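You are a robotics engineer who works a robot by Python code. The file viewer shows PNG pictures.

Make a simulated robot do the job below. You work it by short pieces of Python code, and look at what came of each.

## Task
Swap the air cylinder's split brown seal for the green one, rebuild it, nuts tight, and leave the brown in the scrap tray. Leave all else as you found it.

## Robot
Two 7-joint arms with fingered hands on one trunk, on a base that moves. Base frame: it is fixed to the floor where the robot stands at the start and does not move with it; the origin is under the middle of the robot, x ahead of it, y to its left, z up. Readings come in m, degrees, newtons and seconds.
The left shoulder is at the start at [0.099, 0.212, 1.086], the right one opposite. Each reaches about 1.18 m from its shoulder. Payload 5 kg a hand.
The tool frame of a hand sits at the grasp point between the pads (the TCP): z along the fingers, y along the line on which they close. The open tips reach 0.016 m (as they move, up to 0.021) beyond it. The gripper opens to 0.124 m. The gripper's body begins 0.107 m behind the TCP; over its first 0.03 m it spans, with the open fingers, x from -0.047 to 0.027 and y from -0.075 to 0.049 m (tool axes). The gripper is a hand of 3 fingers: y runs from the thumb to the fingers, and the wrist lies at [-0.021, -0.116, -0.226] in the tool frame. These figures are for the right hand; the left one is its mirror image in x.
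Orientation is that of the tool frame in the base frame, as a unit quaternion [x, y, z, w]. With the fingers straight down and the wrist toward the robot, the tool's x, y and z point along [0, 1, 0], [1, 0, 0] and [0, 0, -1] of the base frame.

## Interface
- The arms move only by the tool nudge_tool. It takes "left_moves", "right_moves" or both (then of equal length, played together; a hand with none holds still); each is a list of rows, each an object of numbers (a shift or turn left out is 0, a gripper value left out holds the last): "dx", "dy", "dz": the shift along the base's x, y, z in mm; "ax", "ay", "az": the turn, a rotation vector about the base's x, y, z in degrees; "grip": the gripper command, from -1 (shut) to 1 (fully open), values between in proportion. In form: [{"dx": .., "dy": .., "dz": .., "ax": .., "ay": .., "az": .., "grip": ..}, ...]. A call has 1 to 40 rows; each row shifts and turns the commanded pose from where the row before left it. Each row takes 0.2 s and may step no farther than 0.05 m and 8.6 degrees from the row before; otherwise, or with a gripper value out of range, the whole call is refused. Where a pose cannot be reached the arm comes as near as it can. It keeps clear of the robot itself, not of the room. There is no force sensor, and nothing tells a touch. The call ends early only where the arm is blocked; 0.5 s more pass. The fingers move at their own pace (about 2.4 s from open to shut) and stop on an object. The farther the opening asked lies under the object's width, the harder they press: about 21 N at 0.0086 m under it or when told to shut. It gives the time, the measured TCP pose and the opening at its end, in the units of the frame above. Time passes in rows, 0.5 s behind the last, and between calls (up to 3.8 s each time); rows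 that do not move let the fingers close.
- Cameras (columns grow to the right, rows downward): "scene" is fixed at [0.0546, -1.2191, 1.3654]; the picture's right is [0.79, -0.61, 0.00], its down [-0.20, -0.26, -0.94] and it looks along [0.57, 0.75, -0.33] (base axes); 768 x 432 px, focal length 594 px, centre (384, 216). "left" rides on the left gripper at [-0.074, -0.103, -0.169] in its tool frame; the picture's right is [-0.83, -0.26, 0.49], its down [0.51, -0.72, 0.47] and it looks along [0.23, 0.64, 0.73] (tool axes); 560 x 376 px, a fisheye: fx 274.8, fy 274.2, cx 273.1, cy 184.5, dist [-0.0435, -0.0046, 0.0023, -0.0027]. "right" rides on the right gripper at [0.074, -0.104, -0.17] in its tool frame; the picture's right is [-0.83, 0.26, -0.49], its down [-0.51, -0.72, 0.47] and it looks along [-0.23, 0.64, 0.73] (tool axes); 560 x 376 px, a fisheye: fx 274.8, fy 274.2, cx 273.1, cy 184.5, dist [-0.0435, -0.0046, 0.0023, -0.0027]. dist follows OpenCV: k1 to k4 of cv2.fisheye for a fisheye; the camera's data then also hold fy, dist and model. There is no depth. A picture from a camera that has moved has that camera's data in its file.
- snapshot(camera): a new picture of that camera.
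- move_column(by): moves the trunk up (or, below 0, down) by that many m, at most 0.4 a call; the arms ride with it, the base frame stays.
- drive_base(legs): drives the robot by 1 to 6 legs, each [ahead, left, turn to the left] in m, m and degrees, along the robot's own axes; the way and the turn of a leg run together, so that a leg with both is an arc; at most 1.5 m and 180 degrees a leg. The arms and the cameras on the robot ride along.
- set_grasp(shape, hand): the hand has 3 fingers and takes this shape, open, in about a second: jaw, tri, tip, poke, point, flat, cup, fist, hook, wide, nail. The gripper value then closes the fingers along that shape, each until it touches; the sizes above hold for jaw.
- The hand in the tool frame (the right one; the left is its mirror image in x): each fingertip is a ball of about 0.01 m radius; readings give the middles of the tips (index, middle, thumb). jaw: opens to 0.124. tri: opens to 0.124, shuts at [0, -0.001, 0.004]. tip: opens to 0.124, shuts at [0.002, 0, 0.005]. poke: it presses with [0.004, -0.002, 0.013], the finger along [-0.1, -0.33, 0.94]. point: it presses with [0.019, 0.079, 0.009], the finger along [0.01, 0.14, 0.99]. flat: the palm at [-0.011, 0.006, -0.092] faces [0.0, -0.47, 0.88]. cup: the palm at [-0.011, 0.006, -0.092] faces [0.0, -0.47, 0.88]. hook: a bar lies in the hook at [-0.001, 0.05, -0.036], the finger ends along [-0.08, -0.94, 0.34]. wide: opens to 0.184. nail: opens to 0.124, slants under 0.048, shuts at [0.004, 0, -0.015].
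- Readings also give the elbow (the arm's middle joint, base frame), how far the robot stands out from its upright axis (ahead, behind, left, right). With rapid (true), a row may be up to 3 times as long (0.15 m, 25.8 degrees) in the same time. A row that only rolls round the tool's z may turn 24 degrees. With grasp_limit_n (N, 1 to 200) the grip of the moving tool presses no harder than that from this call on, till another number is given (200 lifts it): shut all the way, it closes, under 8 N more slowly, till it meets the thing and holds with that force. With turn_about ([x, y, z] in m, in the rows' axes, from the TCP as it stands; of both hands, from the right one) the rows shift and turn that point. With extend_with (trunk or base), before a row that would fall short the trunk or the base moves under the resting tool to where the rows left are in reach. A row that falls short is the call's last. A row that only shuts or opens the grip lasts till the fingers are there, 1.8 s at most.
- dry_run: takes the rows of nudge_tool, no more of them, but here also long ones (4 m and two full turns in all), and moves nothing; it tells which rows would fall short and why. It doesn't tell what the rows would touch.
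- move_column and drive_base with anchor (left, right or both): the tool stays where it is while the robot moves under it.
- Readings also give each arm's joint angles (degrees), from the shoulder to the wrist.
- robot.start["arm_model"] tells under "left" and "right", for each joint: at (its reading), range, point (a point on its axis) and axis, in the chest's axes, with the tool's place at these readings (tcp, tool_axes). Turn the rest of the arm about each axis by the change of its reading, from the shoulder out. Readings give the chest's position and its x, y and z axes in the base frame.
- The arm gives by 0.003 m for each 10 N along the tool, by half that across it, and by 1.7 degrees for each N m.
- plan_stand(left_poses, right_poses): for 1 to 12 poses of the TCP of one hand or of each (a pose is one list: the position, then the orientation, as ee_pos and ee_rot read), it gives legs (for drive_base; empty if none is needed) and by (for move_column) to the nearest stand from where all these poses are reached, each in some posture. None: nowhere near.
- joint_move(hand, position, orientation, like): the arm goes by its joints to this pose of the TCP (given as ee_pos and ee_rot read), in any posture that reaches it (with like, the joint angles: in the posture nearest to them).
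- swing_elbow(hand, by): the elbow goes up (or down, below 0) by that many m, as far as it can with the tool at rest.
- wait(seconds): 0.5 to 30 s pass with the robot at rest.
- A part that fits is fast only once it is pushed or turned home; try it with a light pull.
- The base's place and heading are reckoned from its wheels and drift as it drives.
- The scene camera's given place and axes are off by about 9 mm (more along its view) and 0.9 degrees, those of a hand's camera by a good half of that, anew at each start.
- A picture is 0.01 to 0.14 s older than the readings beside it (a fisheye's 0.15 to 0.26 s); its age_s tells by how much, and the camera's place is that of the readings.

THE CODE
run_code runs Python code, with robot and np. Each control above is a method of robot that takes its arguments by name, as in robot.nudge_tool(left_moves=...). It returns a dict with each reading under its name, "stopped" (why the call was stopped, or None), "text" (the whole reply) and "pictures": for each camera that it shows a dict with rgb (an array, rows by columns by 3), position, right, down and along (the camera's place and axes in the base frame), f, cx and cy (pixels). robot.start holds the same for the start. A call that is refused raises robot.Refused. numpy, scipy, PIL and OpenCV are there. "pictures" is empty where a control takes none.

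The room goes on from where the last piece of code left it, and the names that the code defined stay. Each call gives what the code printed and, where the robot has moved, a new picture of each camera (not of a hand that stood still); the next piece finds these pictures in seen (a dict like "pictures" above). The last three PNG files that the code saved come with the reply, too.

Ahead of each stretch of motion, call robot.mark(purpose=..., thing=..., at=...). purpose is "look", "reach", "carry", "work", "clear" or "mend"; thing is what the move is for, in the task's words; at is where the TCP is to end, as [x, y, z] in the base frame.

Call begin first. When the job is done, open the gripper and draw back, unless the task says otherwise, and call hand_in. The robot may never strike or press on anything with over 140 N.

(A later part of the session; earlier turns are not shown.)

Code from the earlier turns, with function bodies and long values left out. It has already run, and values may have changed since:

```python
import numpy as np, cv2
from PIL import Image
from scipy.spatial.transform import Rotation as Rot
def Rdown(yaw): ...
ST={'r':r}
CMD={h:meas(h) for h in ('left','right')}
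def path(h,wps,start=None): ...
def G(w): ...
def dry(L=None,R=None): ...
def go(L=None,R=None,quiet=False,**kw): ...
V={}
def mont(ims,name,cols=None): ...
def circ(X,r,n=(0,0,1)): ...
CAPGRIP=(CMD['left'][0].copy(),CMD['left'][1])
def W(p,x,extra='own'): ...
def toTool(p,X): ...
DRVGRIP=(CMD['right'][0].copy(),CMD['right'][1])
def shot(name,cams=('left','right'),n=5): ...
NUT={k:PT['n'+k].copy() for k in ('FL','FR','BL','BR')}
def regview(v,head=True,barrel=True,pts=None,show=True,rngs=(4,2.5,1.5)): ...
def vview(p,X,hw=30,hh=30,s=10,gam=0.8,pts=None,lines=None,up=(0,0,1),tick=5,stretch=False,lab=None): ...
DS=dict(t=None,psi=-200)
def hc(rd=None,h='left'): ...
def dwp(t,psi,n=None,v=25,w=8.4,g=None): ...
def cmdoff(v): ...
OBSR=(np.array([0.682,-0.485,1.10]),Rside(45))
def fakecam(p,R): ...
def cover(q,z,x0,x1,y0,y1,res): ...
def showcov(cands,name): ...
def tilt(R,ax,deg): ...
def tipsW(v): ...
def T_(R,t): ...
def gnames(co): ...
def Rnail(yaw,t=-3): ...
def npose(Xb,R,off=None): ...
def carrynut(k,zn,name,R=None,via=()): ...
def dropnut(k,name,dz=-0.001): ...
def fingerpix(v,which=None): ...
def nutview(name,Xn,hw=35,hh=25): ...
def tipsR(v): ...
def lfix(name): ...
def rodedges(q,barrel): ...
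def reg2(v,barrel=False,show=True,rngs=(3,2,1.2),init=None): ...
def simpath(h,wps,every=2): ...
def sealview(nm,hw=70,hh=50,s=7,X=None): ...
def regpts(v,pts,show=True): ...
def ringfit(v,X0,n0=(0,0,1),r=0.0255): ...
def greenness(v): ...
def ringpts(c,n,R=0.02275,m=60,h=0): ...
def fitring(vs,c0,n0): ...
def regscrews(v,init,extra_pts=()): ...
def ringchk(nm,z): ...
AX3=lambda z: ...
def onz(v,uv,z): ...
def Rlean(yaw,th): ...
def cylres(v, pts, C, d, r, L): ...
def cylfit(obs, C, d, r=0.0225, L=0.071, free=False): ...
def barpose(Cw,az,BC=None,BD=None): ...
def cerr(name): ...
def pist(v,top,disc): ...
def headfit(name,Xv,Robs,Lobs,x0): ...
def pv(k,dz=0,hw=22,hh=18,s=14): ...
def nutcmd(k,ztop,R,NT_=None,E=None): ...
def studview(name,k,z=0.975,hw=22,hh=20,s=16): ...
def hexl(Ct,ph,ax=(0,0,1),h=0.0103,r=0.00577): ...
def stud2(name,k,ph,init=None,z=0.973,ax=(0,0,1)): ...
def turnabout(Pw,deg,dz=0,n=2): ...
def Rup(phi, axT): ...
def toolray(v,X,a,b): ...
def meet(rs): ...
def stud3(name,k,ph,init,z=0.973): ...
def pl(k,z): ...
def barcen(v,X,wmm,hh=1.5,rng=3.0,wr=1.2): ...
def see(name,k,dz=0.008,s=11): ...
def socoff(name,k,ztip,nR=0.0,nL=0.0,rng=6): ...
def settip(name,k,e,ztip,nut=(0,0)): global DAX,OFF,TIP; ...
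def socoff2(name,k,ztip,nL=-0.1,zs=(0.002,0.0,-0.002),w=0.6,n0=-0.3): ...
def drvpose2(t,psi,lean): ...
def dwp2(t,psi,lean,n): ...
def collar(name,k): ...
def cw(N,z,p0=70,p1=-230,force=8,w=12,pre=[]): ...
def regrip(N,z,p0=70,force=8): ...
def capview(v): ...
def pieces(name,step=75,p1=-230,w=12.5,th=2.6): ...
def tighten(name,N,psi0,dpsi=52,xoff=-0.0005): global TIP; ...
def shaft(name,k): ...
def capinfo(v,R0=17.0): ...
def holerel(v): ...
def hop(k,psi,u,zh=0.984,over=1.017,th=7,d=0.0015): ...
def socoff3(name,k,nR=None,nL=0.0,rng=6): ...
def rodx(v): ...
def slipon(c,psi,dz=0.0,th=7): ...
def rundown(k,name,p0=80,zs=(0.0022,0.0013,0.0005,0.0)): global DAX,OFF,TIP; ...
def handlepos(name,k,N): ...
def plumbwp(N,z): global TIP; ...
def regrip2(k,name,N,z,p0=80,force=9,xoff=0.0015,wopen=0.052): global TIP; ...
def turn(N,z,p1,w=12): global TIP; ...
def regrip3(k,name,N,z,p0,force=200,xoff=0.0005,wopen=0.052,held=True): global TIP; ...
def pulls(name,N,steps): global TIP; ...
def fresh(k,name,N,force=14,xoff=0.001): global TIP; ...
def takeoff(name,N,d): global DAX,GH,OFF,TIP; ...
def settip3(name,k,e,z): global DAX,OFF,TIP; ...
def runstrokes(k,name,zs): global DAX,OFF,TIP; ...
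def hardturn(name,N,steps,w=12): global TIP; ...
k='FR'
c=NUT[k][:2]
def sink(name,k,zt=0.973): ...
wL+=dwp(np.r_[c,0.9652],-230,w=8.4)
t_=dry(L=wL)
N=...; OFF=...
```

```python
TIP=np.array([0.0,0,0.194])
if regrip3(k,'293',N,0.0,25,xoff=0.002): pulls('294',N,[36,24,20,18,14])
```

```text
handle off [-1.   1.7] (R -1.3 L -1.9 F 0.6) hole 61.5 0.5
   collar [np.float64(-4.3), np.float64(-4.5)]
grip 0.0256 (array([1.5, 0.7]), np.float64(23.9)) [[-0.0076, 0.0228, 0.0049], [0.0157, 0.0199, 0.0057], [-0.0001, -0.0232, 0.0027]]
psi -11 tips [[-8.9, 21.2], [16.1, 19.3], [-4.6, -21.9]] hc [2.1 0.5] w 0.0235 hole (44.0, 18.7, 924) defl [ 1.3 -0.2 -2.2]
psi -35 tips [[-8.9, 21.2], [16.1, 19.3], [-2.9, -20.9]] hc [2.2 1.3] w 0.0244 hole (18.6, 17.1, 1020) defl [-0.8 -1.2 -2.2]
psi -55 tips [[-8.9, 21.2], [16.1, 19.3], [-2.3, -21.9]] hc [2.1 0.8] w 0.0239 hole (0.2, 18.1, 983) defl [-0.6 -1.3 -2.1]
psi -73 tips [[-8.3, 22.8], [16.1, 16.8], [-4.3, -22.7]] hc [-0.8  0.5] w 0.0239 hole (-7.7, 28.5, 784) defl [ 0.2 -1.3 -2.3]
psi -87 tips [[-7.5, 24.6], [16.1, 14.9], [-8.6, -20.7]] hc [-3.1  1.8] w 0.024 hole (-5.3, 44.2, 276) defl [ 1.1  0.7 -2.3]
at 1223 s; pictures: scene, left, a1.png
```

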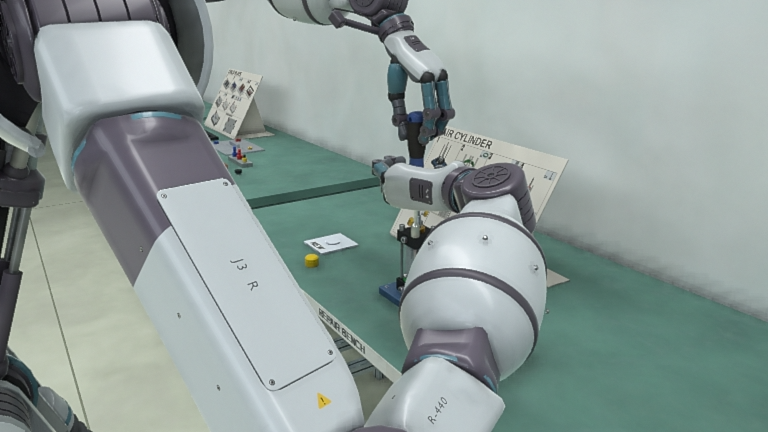

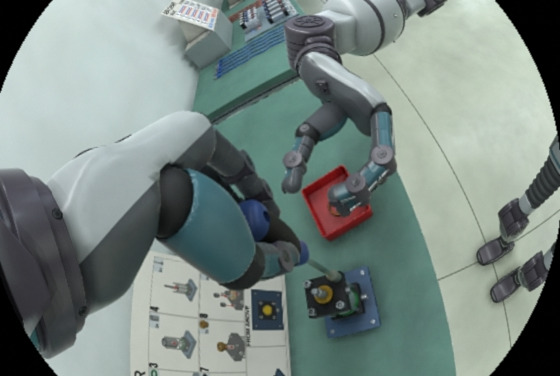

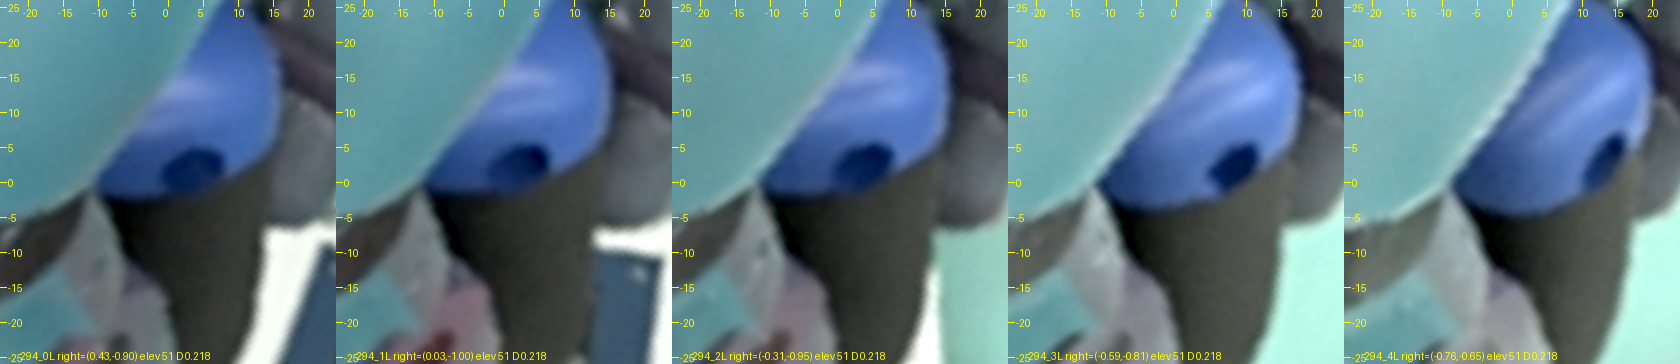

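```python
go(dwp(N,-102,w=5.1),quiet=True);f=ST['r']['left_fingertips']
shot('295',cams=('left',),n=3);print(np.round(np.array(f)[:,:2]*1000,1).tolist(),hc(),ST['r']['left_grip_width'],holerel('295L'))
mont([capview(v) for v in ('294_3L','294_4L','295L')],'a1.png')
```

```text
[[-9.8, 26.4], [14.8, 13.8], [-2.4, -20.5]] (array([-6.3,  2.9]), np.float64(23.7)) 0.0236 (71.5, -43.5, 216)
at 1224 s; pictures: scene, left, a1.png
```

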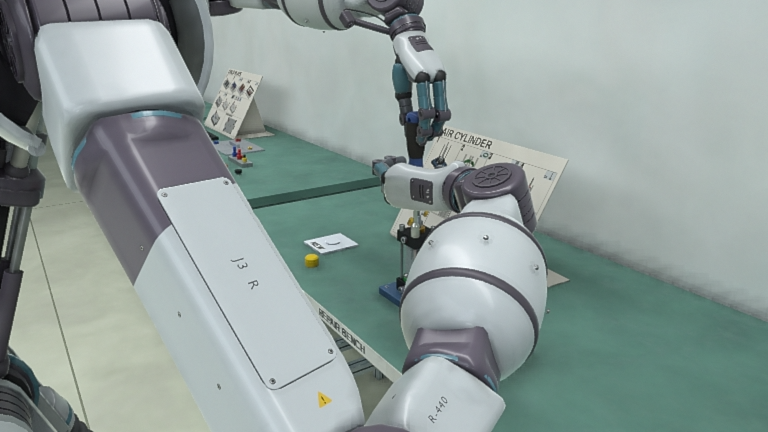

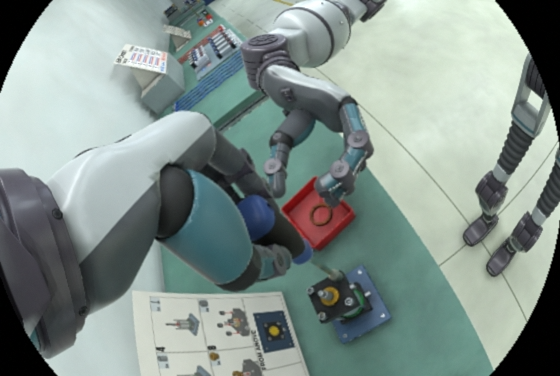

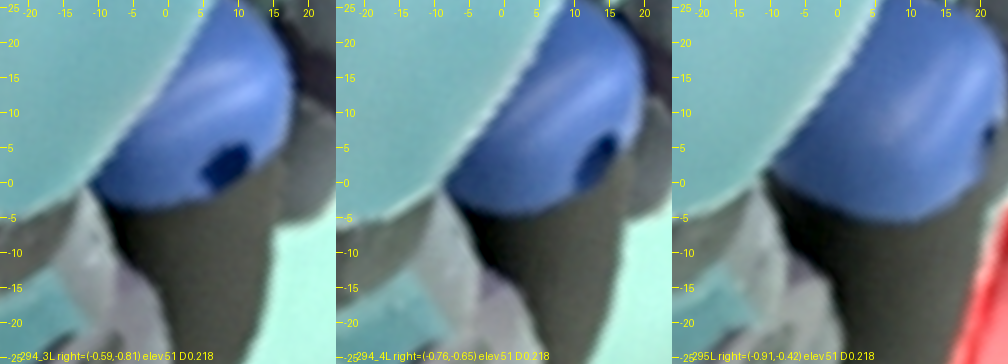

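```python
TIP=np.array([hc()[0][0]/1000,hc()[0][1]/1000,0.194])
if regrip3(k,'296',N,0.0,-18,xoff=0.004): pulls('297',N,[36,20,12])
```

```text
handle off [-2.6  0.2] (R -2.8 L -0.8 F 0.6) hole 1.3 -16.3
   collar [np.float64(-4.5), np.float64(-4.3)]
grip 0.0228 (array([ 3.3, -0.7]), np.float64(23.0)) [[-0.009, 0.0188, 0.0054], [0.0159, 0.0186, 0.0042], [0.0003, -0.0235, 0.0034]]
psi -54 tips [[-9.6, 16.6], [16.2, 17.3], [-6.5, -21.3]] hc [ 3.8 -1.4] w 0.0199 hole (-8.0, 9.3, 1166) defl [ 0.6 -0.5 -2.3]
psi -74 tips [[-7.7, 18.0], [17.6, 15.3], [-13.3, -18.2]] hc [ 2.9 -2.2] w 0.0184 hole (-8.6, 27.7, 607) defl [-0.4 -2.  -2.7]
at 1233 s; pictures: scene, left, a1.png
```

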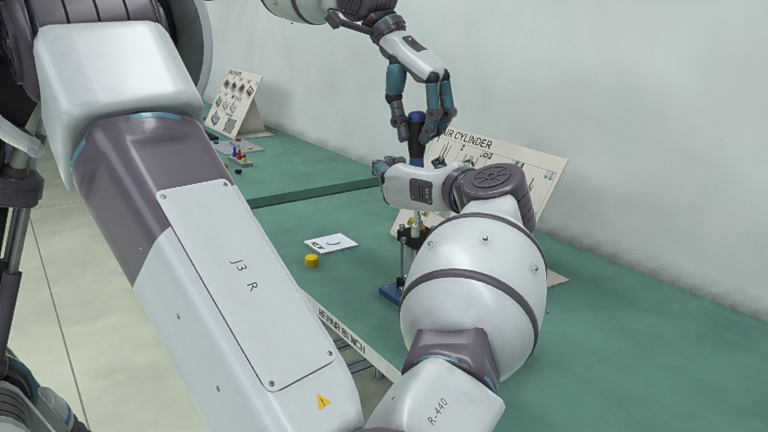

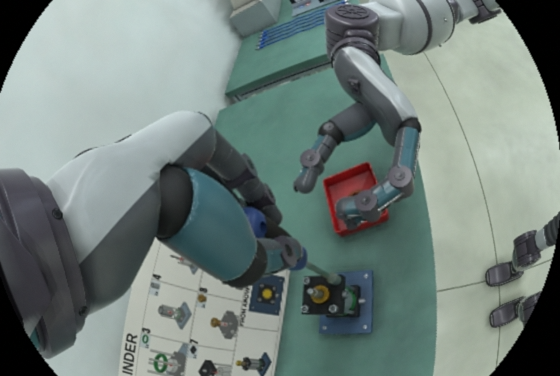

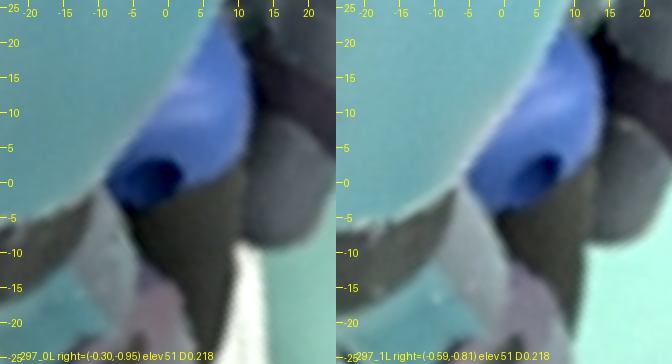

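```python
h=hc()[0]/1000;TIP=np.array([0.003,-0.001,0.194])
zt=OBSR[1].apply([0,0,1]);yt=OBSR[1].apply([0,1,0])
offR=cmdoff('296R');print('right offset',offR)
pR=np.r_[NUT['FR'][:2],1.098]-zt*0.004-offR
wR=[dict(p=pR-zt*0.04,g=G(0.054),n=2),dict(p=pR,n=3),dict(n=1)];wL=dwp(N,-42,w=8.1)
t_=dry(L=wL,R=wR)
if 'every row' in t_:
    robot.mark(purpose="reach",thing="nut driver",at=list(pR))
    go(L=wL,R=wR);print(hc(),ST['r']['left_fingertips'],ST['r']['right_fingertips'])
    shot('298');regview('298R');regview('298L');shaft('298','FR')
    tR=W(V['298R'],ST['r']['right_fingertips']);print(tR,toTool(V['298R'],np.r_[NUT['FR'][:2],1.098]))
    X=np.r_[NUT['FR'][:2],1.10];vl=[np.array([NUT[k]+[0,0,z] for z in (-0.01,0.2)])]
    mont([vview('298R',X,60,70,6,lines=vl,stretch=True,tick=10,pts=list(tR)),vview('298L',X,70,70,6,lines=vl,stretch=True,tick=10,pts=list(tR))],'a1.png')
```

```text
right offset [-0.     -0.0007  0.0015]
6 rows: every row is in reach
left fingertips at the last pose, as now bent (base frame): [[0.734, -0.452, 1.148], [0.748, -0.431, 1.149], [0.703, -0.432, 1.15]]
right fingertips at the last pose, as now bent (base frame): [[0.708, -0.41, 1.09], [0.707, -0.409, 1.115], [0.752, -0.456, 1.1]]
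t 1234.4 stopped: None chest [0.1734, -0.3742, 1.3354]
left [ 0.7243 -0.4345  1.1539] err mm [-1.1 -1.3 -1.1] deg [-0.33 -0.4   2.31] w 0.0198 q [128.2, 35.3, -106.5, 124.8, 69.2, -54.2, 60.4]
right [ 0.7264 -0.435   1.0977] err mm [ 2.3 -2.5  1.2] deg [-0.16  0.37  0.26] w 0.0531 q [29.5, 45.1, -20.6, 121.7, 121.0, -47.5, -153.2]
(array([6.9, 0. ]), np.float64(22.6)) [[-0.0104, 0.0145, 0.0038], [0.0148, 0.0212, 0.0055], [-0.001, -0.0211, 0.0032]] [[0.0088, 0.0359, 0.005], [-0.0164, 0.0369, 0.005], [0.0001, -0.0376, 0.0031]]
298R n 84 med|r| 0.4 E [-2.3  1.   0. ] [ 0.01 -0.06 -0.01]
298L n 47 med|r| 0.32 E [ 0.4 -0.6 -0.2] [ 0.02 -0.02  0.01]
R [-6.9, 0.4, 0.55, 0.7] [ 0.97 -0.25]
[[ 0.7025 -0.4043  1.0886]
 [ 0.7019 -0.4035  1.1138]
 [ 0.7533 -0.4574  1.0973]] [-0.0006  0.0002  0.0036]
at 1234 s; pictures: scene, right, left, a1.png
```

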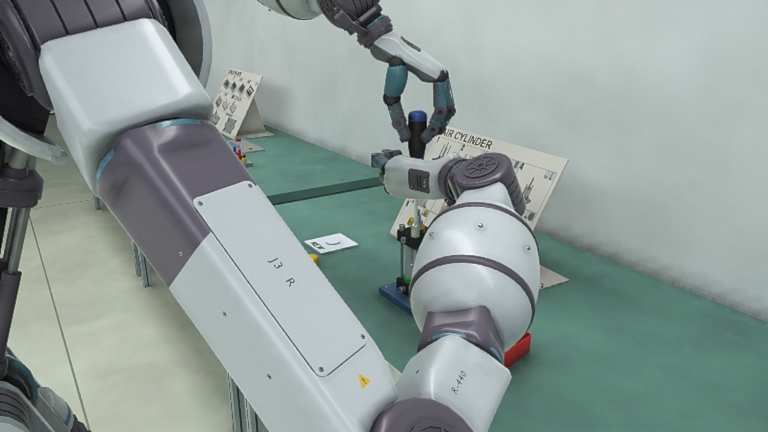

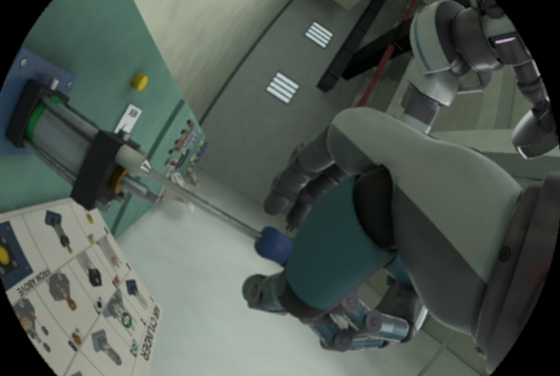

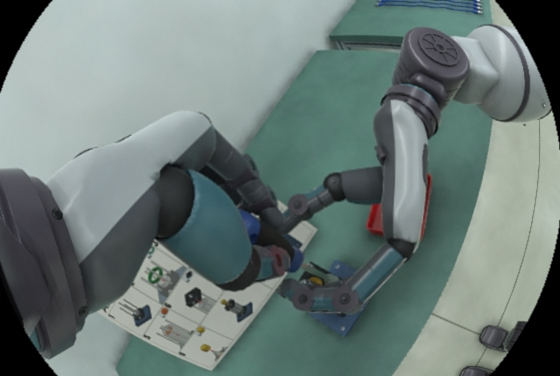

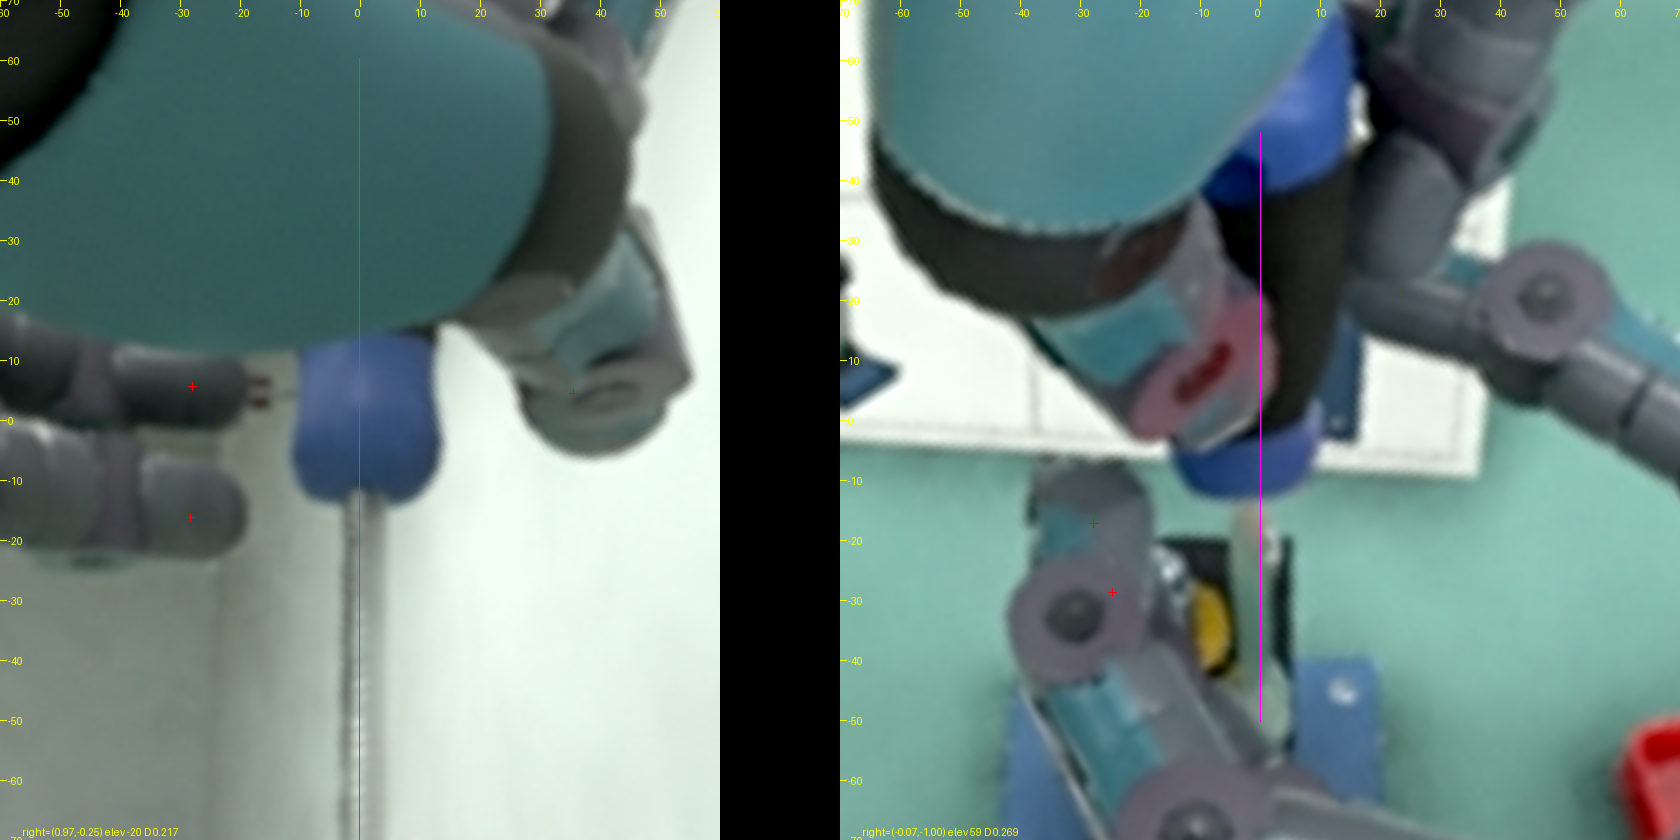

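```python
go(R=[dict(d=[0,0.0008,0.0055],n=1),dict(n=1,g=-1)],grasp_limit_n=18)
print(ST['r']['right_fingertips'],ST['r']['left_fingertips'])
shot('299');regview('299R');regview('299L')
tR=W(V['299R'],ST['r']['right_fingertips'])
mont([vview('299R',X,60,70,6,lines=vl,stretch=True,tick=10,pts=list(tR)),vview('299L',X,70,70,6,lines=vl,stretch=True,tick=10,pts=list(tR))],'a1.png')
```

```text
t 1237.0 stopped: None chest [0.1737, -0.3742, 1.3354]
left [ 0.7245 -0.4347  1.1539] err mm [-0.9 -1.5 -1.1] deg [-0.33 -0.4   2.31] w 0.0198 q [128.3, 35.2, -106.5, 124.8, 69.2, -54.2, 60.4]
right [ 0.7247 -0.4345  1.103 ] err mm [ 0.6 -2.8  1. ] deg [-0.35  0.21  0.15] w 0.0248 q [29.8, 45.3, -20.4, 122.2, 120.9, -47.4, -152.4]
[[0.0083, 0.0216, 0.0047], [-0.0156, 0.024, 0.0044], [0.0002, -0.0194, 0.0027]] [[-0.0104, 0.0145, 0.0038], [0.0148, 0.0212, 0.0055], [-0.001, -0.0211, 0.0032]]
299R n 77 med|r| 0.31 E [-1.9  1.6 -0.6] [-0.06 -0.04 -0.01]
299L n 62 med|r| 0.27 E [ 0.7  0.1 -0. ] [-0.01 -0.01  0.  ]
at 1237 s; pictures: scene, right, a1.png
```

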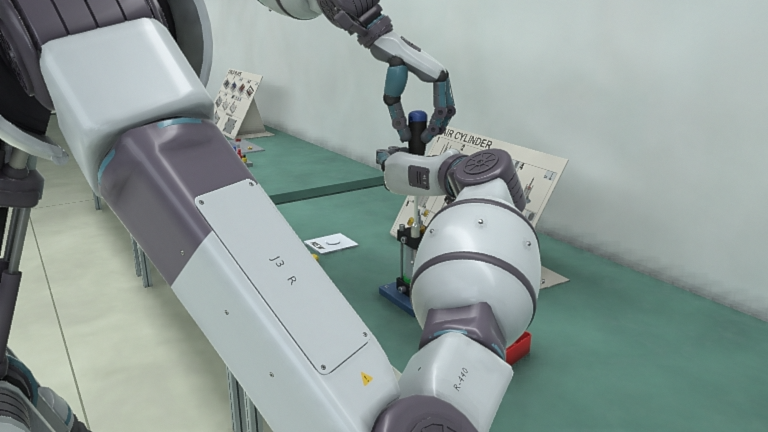

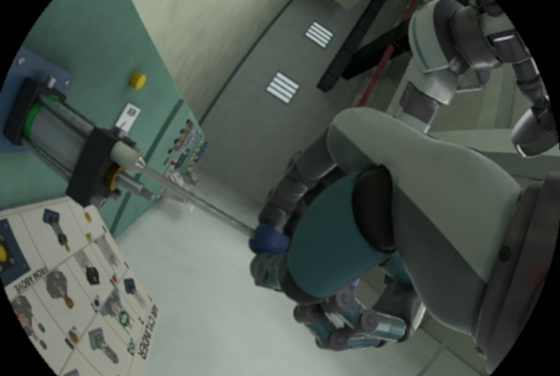

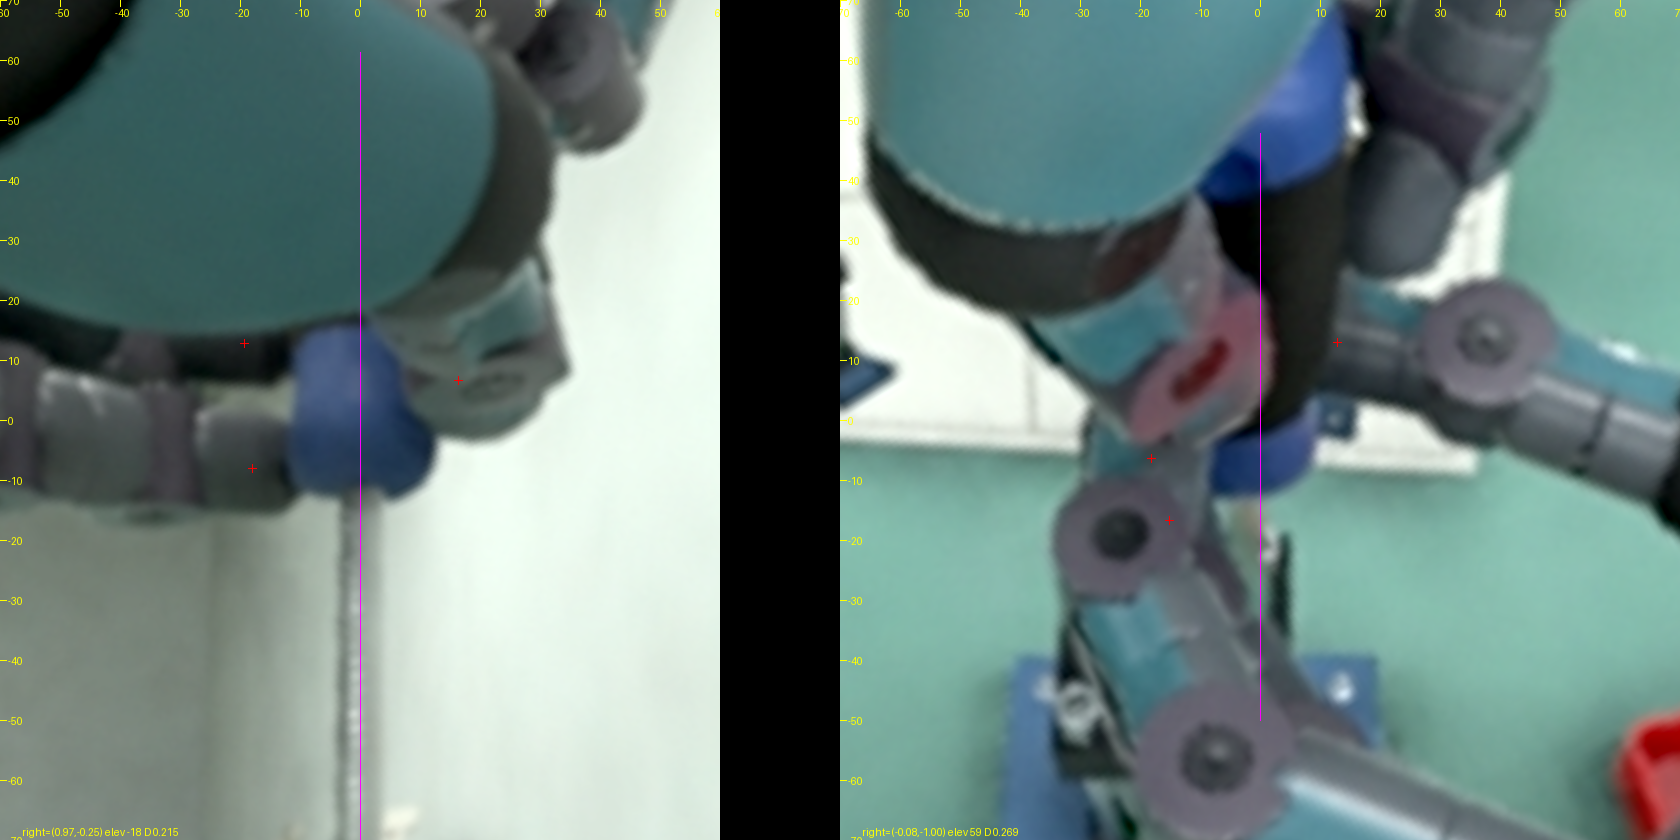

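```python
print('CAPGRIP',CAPGRIP);print('DRVGRIP',DRVGRIP)
Xc=np.array([0.667,-0.152,0.832])
vs_=['229L','251L','268L','287L','290_2L','258L','296R','299R']
for v in vs_:
    if 'extra' not in V[v]: regview(v,show=False)
mont([vview(v,Xc,25,25,8,stretch=False,lab=v,pts=[Xc+[0,0,0.011],Xc-[0,0,0.011]]) for v in vs_],'a1.png',cols=4)
```

```text
CAPGRIP (array([ 0.7461, -0.4137,  1.003 ]), Rotation.from_matrix(array([[ 0.5  ,  0.866, -0.   ],
                            [ 0.866, -0.5  , -0.   ],
                            [-0.   , -0.   , -1.   ]])))
DRVGRIP (array([ 1.0083, -0.6207,  0.839 ]), Rotation.from_matrix(array([[-0.9965,  0.0837,  0.    ],
                            [ 0.0837,  0.9965,  0.    ],
                            [ 0.    ,  0.    , -1.    ]])))
at 1237 s; pictures: a1.png
```

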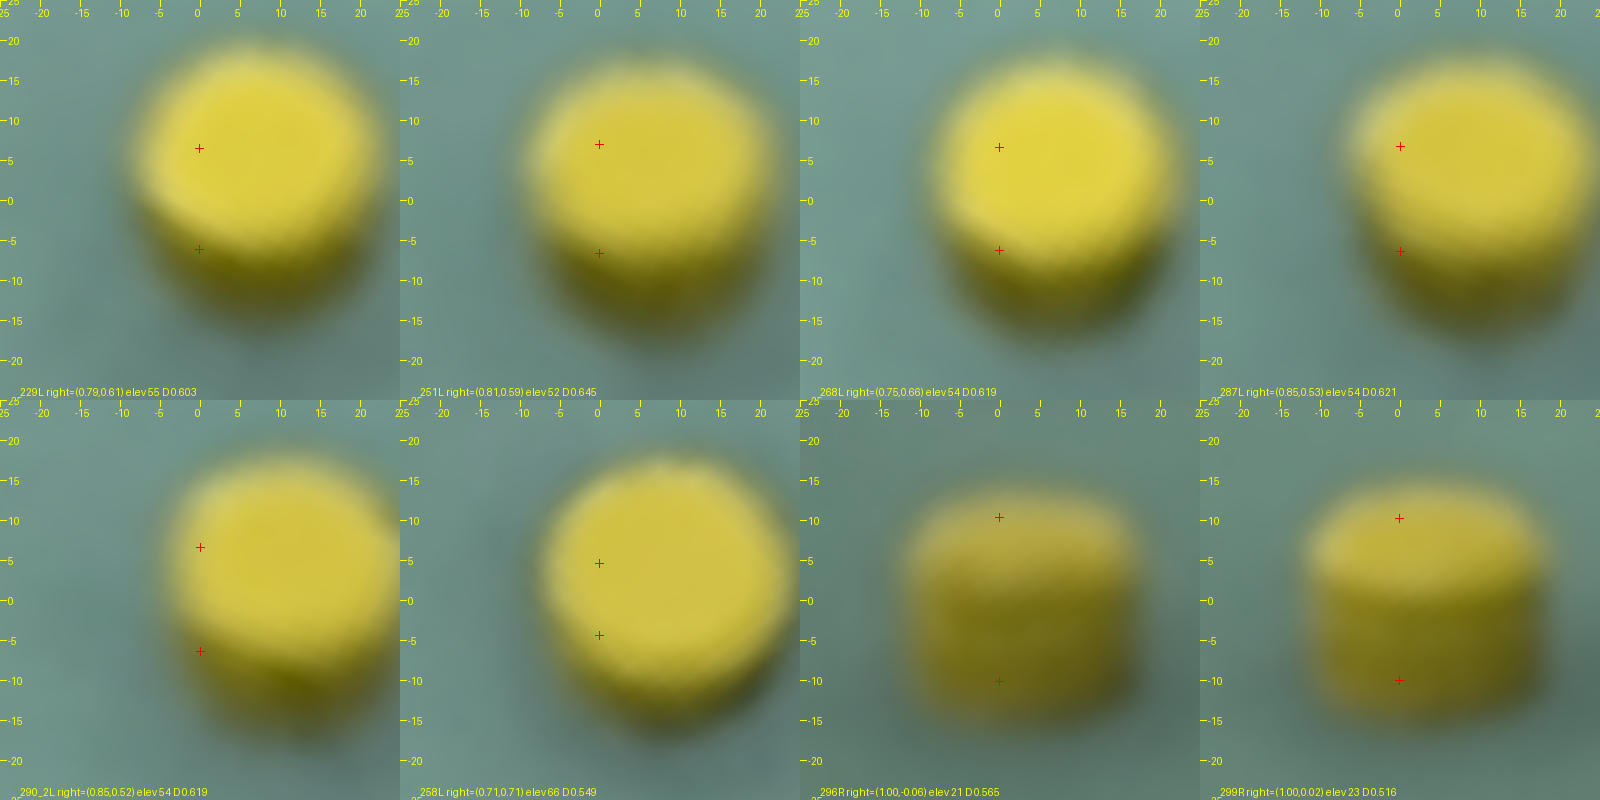

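```python
CAPP=np.array([0.6715,-0.147,0.832])
TIPR=toTool(V['299R'],np.r_[NUT['FR'][:2],0.961]);GR=toTool(V['299R'],np.r_[NUT['FR'][:2]+[0,0.001],1.103]);print('TIPR',TIPR,'GR',GR)
pL0=CMD['left'][0];RC=Rdown(-42)
wL=[dict(n=1,g=G(0.056)),dict(d=[0,0,0.065],n=2),dict(d=[-0.02,0.09,0.01],n=3),dict(p=[0.675,-0.2,1.06],n=6),dict(p=np.r_[CAPP[:2],0.885],R=RC,n=6)]
R0=CMD['right'][1];R1=Rdown(85.2);rvv=(R1*R0.inv()).as_rotvec();Rm=lambda s:Rot.from_rotvec(rvv*s)*R0
wR=[dict(n=4),dict(d=[0,0,0.008],n=1),dict(d=[0,0,0.022],n=1),dict(p=[0.76,-0.52,1.135],R=Rm(0.12),n=3),dict(p=[0.90,-0.61,1.06],R=Rm(0.6),n=7),dict(p=[1.0,-0.622,0.90],R=R1,n=7)]
dry(L=wL,R=wR)
rows,_=path('right',wR);p,R=CMD['right']
for i,r in enumerate(rows):
    p=p+np.array([r['dx'],r['dy'],r['dz']])/1000;R=Rot.from_rotvec(np.radians([r['ax'],r['ay'],r['az']]))*R
    if i>3 and i%2==0 or i==len(rows)-1: print(i,np.round(p,3),'tip',np.round(p+R.apply(TIPR),3),'butt',np.round(p+R.apply([-0.095,0,0.004]),3),'cam',np.round(p+R.apply([0.074,-0.104,-0.17]),3))
simpath('right',wR,3);simpath('left',wL,4)
```

```text
TIPR [ 0.1423 -0.0003  0.0049] GR [0.0003 0.0002 0.0046]
23 rows: every row is in reach
left fingertips at the last pose, as now bent (base frame): [[0.675, -0.165, 0.879], [0.696, -0.149, 0.878], [0.654, -0.135, 0.88]]
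right fingertips at the last pose, as now bent (base frame): [[0.996, -0.602, 0.897], [1.02, -0.602, 0.898], [1.001, -0.643, 0.899]]
4 [ 0.724 -0.432  1.11 ] tip [ 0.728 -0.428  0.968] butt [ 0.727 -0.429  1.205] cam [ 0.677 -0.625  1.036]
6 [ 0.736 -0.461  1.133] tip [ 0.731 -0.461  0.991] butt [ 0.745 -0.456  1.228] cam [ 0.68  -0.655  1.066]
8 [ 0.76  -0.52   1.135] tip [ 0.738 -0.525  0.994] butt [ 0.78  -0.512  1.228] cam [ 0.686 -0.713  1.085]
10 [ 0.8   -0.546  1.114] tip [ 0.749 -0.558  0.981] butt [ 0.84  -0.534  1.199] cam [ 0.701 -0.733  1.096]
12 [ 0.84  -0.571  1.092] tip [ 0.761 -0.587  0.975] butt [ 0.898 -0.558  1.166] cam [ 0.724 -0.749  1.111]
14 [ 0.88  -0.597  1.071] tip [ 0.777 -0.613  0.973] butt [ 0.953 -0.584  1.13 ] cam [ 0.756 -0.761  1.127]
16 [ 0.914 -0.612  1.037] tip [ 0.794 -0.624  0.962] butt [ 0.998 -0.602  1.081] cam [ 0.791 -0.759  1.128]
18 [ 0.943 -0.615  0.991] tip [ 0.811 -0.621  0.939] butt [ 1.033 -0.61   1.02 ] cam [ 0.827 -0.747  1.112]
20 [ 0.971 -0.619  0.946] tip [ 0.832 -0.617  0.917] butt [ 1.066 -0.619  0.958] cam [ 0.87  -0.733  1.093]
22 [ 1.    -0.622  0.9  ] tip [ 0.858 -0.61   0.895] butt [ 1.095 -0.63   0.896] cam [ 0.918 -0.719  1.07 ]
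0 [ 0.724 -0.432  1.102] q [  29.   45.  -21.  122.  120.  -47. -153.] elbow [ 0.3  -0.92  1.  ] wrist [ 0.65 -0.67  1.12] e 0.0 (np.float64(0.109), np.float64(0.023))
3 [ 0.724 -0.432  1.102] q [  29.   45.  -21.  122.  120.  -47. -153.] elbow [ 0.3  -0.92  1.  ] wrist [ 0.65 -0.67  1.12] e 0.0 (np.float64(0.109), np.float64(0.023))
6 [ 0.736 -0.461  1.133] q [  32.   49.  -19.  123.  122.  -47. -146.] elbow [ 0.31 -0.94  1.03] wrist [ 0.65 -0.7   1.16] e 0.0 (np.float64(0.11), np.float64(0.014))
9 [ 0.78  -0.533  1.124] q [  37.   56.  -20.  117.  123.  -48. -132.] elbow [ 0.32 -0.98  1.08] wrist [ 0.69 -0.76  1.2 ] e 0.0 (np.float64(0.111), np.float64(-0.004))
12 [ 0.84  -0.571  1.092] q [  51.   58.  -32.  109.  115.  -51. -110.] elbow [ 0.37 -0.98  1.12] wrist [ 0.75 -0.77  1.22] e 0.0 (np.float64(0.107), np.float64(-0.03))
15 [ 0.9  -0.61  1.06] q [ 65.  54. -41.  96. 108. -61. -92.] elbow [ 0.43 -0.96  1.15] wrist [ 0.83 -0.78  1.23] e 0.0 (np.float64(0.095), np.float64(-0.058))
18 [ 0.943 -0.615  0.991] q [ 71.  46. -49.  82. 102. -68. -81.] elbow [ 0.49 -0.92  1.14] wrist [ 0.9  -0.76  1.19] e 0.0 (np.float64(0.085), np.float64(-0.072))
21 [ 0.986 -0.62   0.923] q [ 78.  36. -56.  62.  98. -75. -76.] elbow [ 0.55 -0.85  1.15] wrist [ 0.98 -0.74  1.14] e 0.0 (np.float64(0.074), np.float64(-0.083))
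22 [ 1.    -0.622  0.9  ] q [ 80.  32. -57.  52.  97. -78. -76.] elbow [ 0.58 -0.81  1.15] wrist [ 1.01 -0.74  1.13] e 0.0001 (np.float64(0.07), np.float64(-0.086))
0 [ 0.725 -0.433  1.155] q [ 128.   36. -107.  124.   72.  -53.   56.] elbow [0.58 0.09 1.47] wrist [ 0.65 -0.34  1.38] e 0.0 (np.float64(0.079), np.float64(0.079))
4 [ 0.712 -0.373  1.227] q [ 135.   44. -104.  127.   83.  -55.   47.] elbow [0.52 0.15 1.49] wrist [ 0.64 -0.28  1.45] e 0.0 (np.float64(0.089), np.float64(0.067))
8 [ 0.69  -0.272  1.145] q [ 130.   59. -110.  134.   75.  -51.   40.] elbow [0.45 0.23 1.43] wrist [ 0.62 -0.18  1.37] e 0.0 (np.float64(0.094), np.float64(0.06))
12 [ 0.674 -0.191  1.031] q [ 121.   70. -117.  135.   64.  -44.   33.] elbow [0.39 0.27 1.36] wrist [ 0.6  -0.1   1.26] e 0.0 (np.float64(0.098), np.float64(0.054))
16 [ 0.672 -0.156  0.914] q [ 110.   71. -122.  129.   50.  -34.   35.] elbow [0.38 0.28 1.32] wrist [ 0.6  -0.06  1.14] e 0.0 (np.float64(0.096), np.float64(0.058))
17 [ 0.671 -0.147  0.885] q [ 107.   70. -123.  127.   46.  -31.   36.] elbow [0.38 0.28 1.31] wrist [ 0.6  -0.05  1.11] e 0.0 (np.float64(0.095), np.float64(0.059))
at 1237 s; pictures: scene
```

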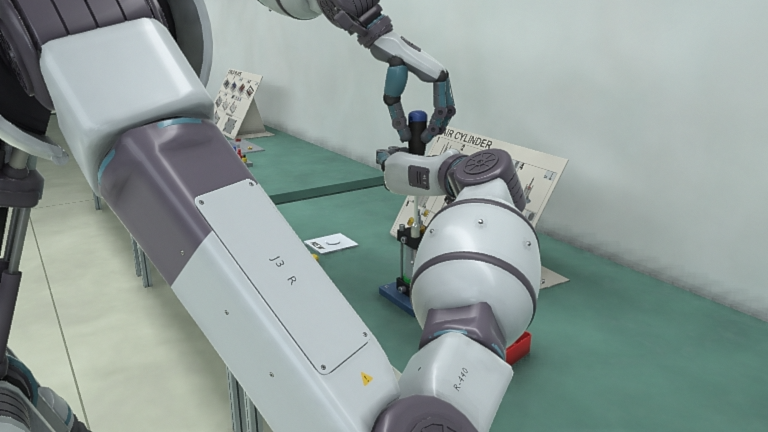

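```python
wL=[dict(n=1,g=G(0.058)),dict(d=[0.012,0.013,0.03],n=1),dict(d=[0.026,0.036,0.02],n=2),dict(d=[-0.015,0.06,-0.01],n=2),dict(p=[0.69,-0.2,1.06],n=5),dict(p=np.r_[CAPP[:2],0.885],R=RC,n=6)]
wR[0]=dict(n=5)
dry(L=wL,R=wR)
print([ (n_,np.round(V[n_]['read']['right_joint angles']),V[n_]['read']['right_ee_pos']) for n_ in V if n_.endswith('R') and 'read' in V[n_] and V[n_]['read']['right_ee_pos'][0]>0.95][:4])
```

```text
24 rows: every row is in reach
left fingertips at the last pose, as now bent (base frame): [[0.676, -0.165, 0.879], [0.696, -0.15, 0.878], [0.655, -0.135, 0.88]]
right fingertips at the last pose, as now bent (base frame): [[0.996, -0.602, 0.897], [1.02, -0.602, 0.898], [1.001, -0.643, 0.899]]
[('8R', array([ 75.,  25., -37.,  49.,  80., -87., -77.]), [1.0089, -0.6215, 0.9042]), ('9R', array([ 73.,  23., -37.,  41.,  79., -83., -84.]), [1.0103, -0.6213, 0.8377])]
at 1237 s; pictures: scene
```

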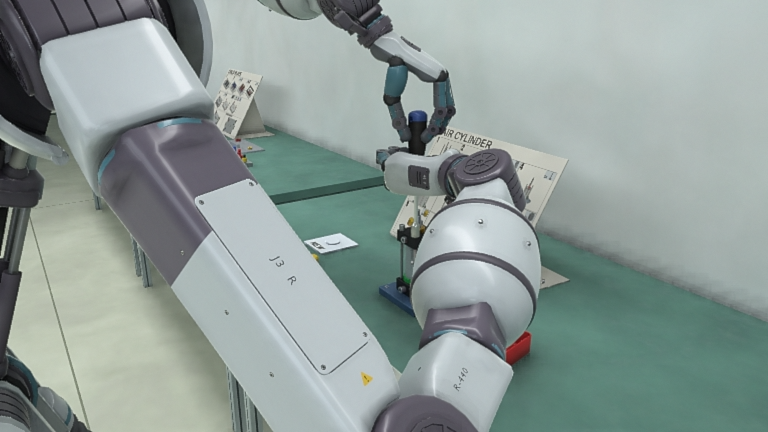

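```python
robot.mark(purpose="carry",thing="nut driver",at=[1.0083,-0.6207,0.839])
go(L=wL,R=wR+[dict(n=1)]);print(ST['r']['right_fingertips'])
shot('300',cams=('left','right','scene'))
v='300R';tipb=W(V[v],TIPR);gb=W(V[v],GR);print(tipb,gb)
mont([vview(v,(tipb+gb)/2,110,80,5,lines=[np.array([tipb,gb])],stretch=True,tick=10),vview('300L',CAPP,40,40,10,lines=[circ(CAPP+[0,0,0.01],0.0145),circ(CAPP-[0,0,0.012],0.0145)])],'a1.png')
```

```text
t 1244.3 stopped: None chest [0.1738, -0.374, 1.335]
left [ 0.6705 -0.148   0.8838] err mm [-1.  -1.  -1.2] deg [0.21 0.09 1.8 ] w 0.057 q [106.4, 70.3, -121.8, 127.8, 43.4, -32.8, 39.6]
right [ 1.0007 -0.6259  0.9019] err mm [ 0.7 -3.9  1.9] deg [0.   0.11 0.21] w 0.0244 q [80.1, 31.7, -57.3, 51.3, 97.5, -78.4, -76.5]
[[0.0083, 0.0216, 0.0047], [-0.0161, 0.0232, 0.0041], [0.0002, -0.0194, 0.0027]]
[ 0.8596 -0.6134  0.8969] [ 1.0012 -0.6244  0.8969]
at 1244 s; pictures: scene, right, left
```

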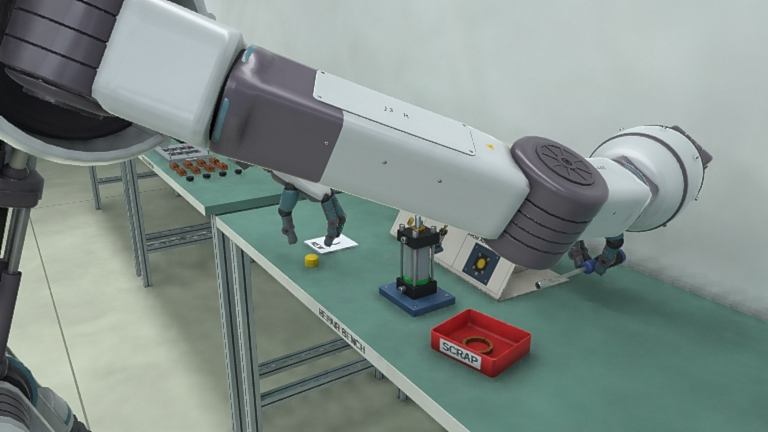

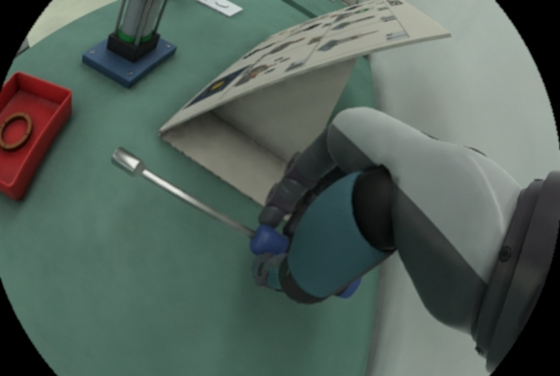

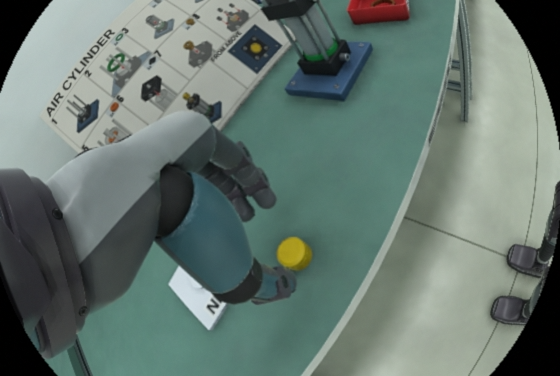

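```python
mont([vview(v,(tipb+gb)/2,110,60,4,lines=[np.array([tipb,gb])],stretch=True,tick=10),vview('300L',CAPP,40,30,8,lines=[circ(CAPP+[0,0,0.01],0.0145),circ(CAPP-[0,0,0.012],0.0145)])],'a1.png')
for n_ in ('8R','9R','10R'):
    if n_ in V: print(n_,V[n_]['read']['right_ee_pos'],V[n_]['read']['right_fingertips'],V[n_]['cmd']['right'][0])
Image.fromarray(np.concatenate([V['8R']['rgb'],V['9R']['rgb'],V['300R']['rgb']],1)).save('a2.png')
```

```text
Traceback (most recent call last):
  File "code380", line 3, in <module>
    if n_ in V: print(n_,V[n_]['read']['right_ee_pos'],V[n_]['read']['right_fingertips'],V[n_]['cmd']['right'][0])
                                                                                         ~~~~~^^^^^^^
KeyError: 'cmd'
at 1244 s; pictures: a1.png
```

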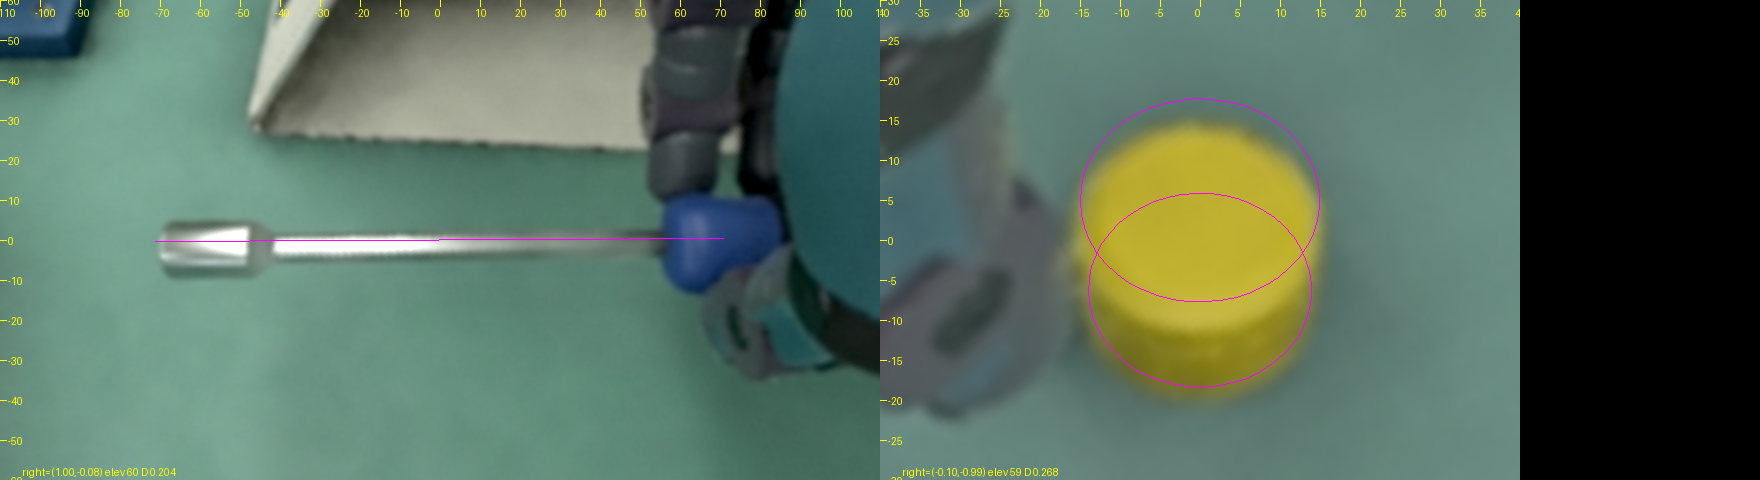

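```python
R2=Rdown(85.2)*Rot.from_euler('y',-2.4,degrees=True);pR=np.array([1.0155,-0.6185,0.8372])
print('tip',pR+[0.0007,-0.0035,0.0019]+R2.apply(TIPR))
CAPP=np.array([0.6695,-0.1468,0.831])
pL=np.r_[CAPP[:2],0.8385]-RC.apply([0.002,0,0])+[0.001,0.001,0.001]
wR=[dict(p=pR+[0,0,0.02],R=R2,n=2),dict(p=pR+[0,0,0.005],n=2),dict(p=pR,n=1),dict(n=1)]
wL=[dict(p=pL+[0,0,0.02],n=2),dict(p=pL,n=3),dict(n=1)]
t_=dry(L=wL,R=wR)
if 'every row' in t_:
    go(L=wL,R=wR);print(ST['r']['right_fingertips'])
    shot('301',cams=('left','right'))
    v='301R';tipb=W(V[v],TIPR);gb=W(V[v],GR);print(tipb,gb,toTool(V['301L'],CAPP))
    mont([vview(v,(tipb+gb)/2,110,60,4,lines=[np.array([tipb,gb])],stretch=True,tick=10),vview('301L',CAPP,40,30,8,lines=[circ(CAPP+[0,0,0.01],0.0145),circ(CAPP-[0,0,0.011],0.0145)],pts=list(W(V['301L'],ST['r']['left_fingertips'])))],'a1.png')
```

```text
tip [ 0.8747 -0.6104  0.8282]
6 rows: every row is in reach
left fingertips at the last pose, as now bent (base frame): [[0.693, -0.181, 0.832], [0.709, -0.161, 0.832], [0.638, -0.123, 0.834]]
right fingertips at the last pose, as now bent (base frame): [[1.012, -0.598, 0.834], [1.036, -0.6, 0.836], [1.017, -0.64, 0.836]]
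t 1245.7 stopped: None chest [0.1736, -0.3737, 1.3352]
left [ 0.6678 -0.1476  0.8375] err mm [-1.4 -0.3 -2. ] deg [0.16 0.2  1.8 ] w 0.057 q [100.6, 68.1, -121.5, 124.6, 35.6, -30.3, 44.7]
right [ 1.0188 -0.6219  0.8401] err mm [ 3.3 -3.4  2.9] deg [0.22 0.33 0.22] w 0.0244 q [78.4, 27.0, -56.3, 41.9, 96.0, -75.0, -84.4]
[[0.0083, 0.0216, 0.0047], [-0.0168, 0.0237, 0.0043], [0.0002, -0.0194, 0.0027]]
[ 0.8772 -0.6106  0.8305] [ 1.0187 -0.6216  0.8357] [0.0015 0.0004 0.0061]
at 1246 s; pictures: scene, right, left, a1.png
```

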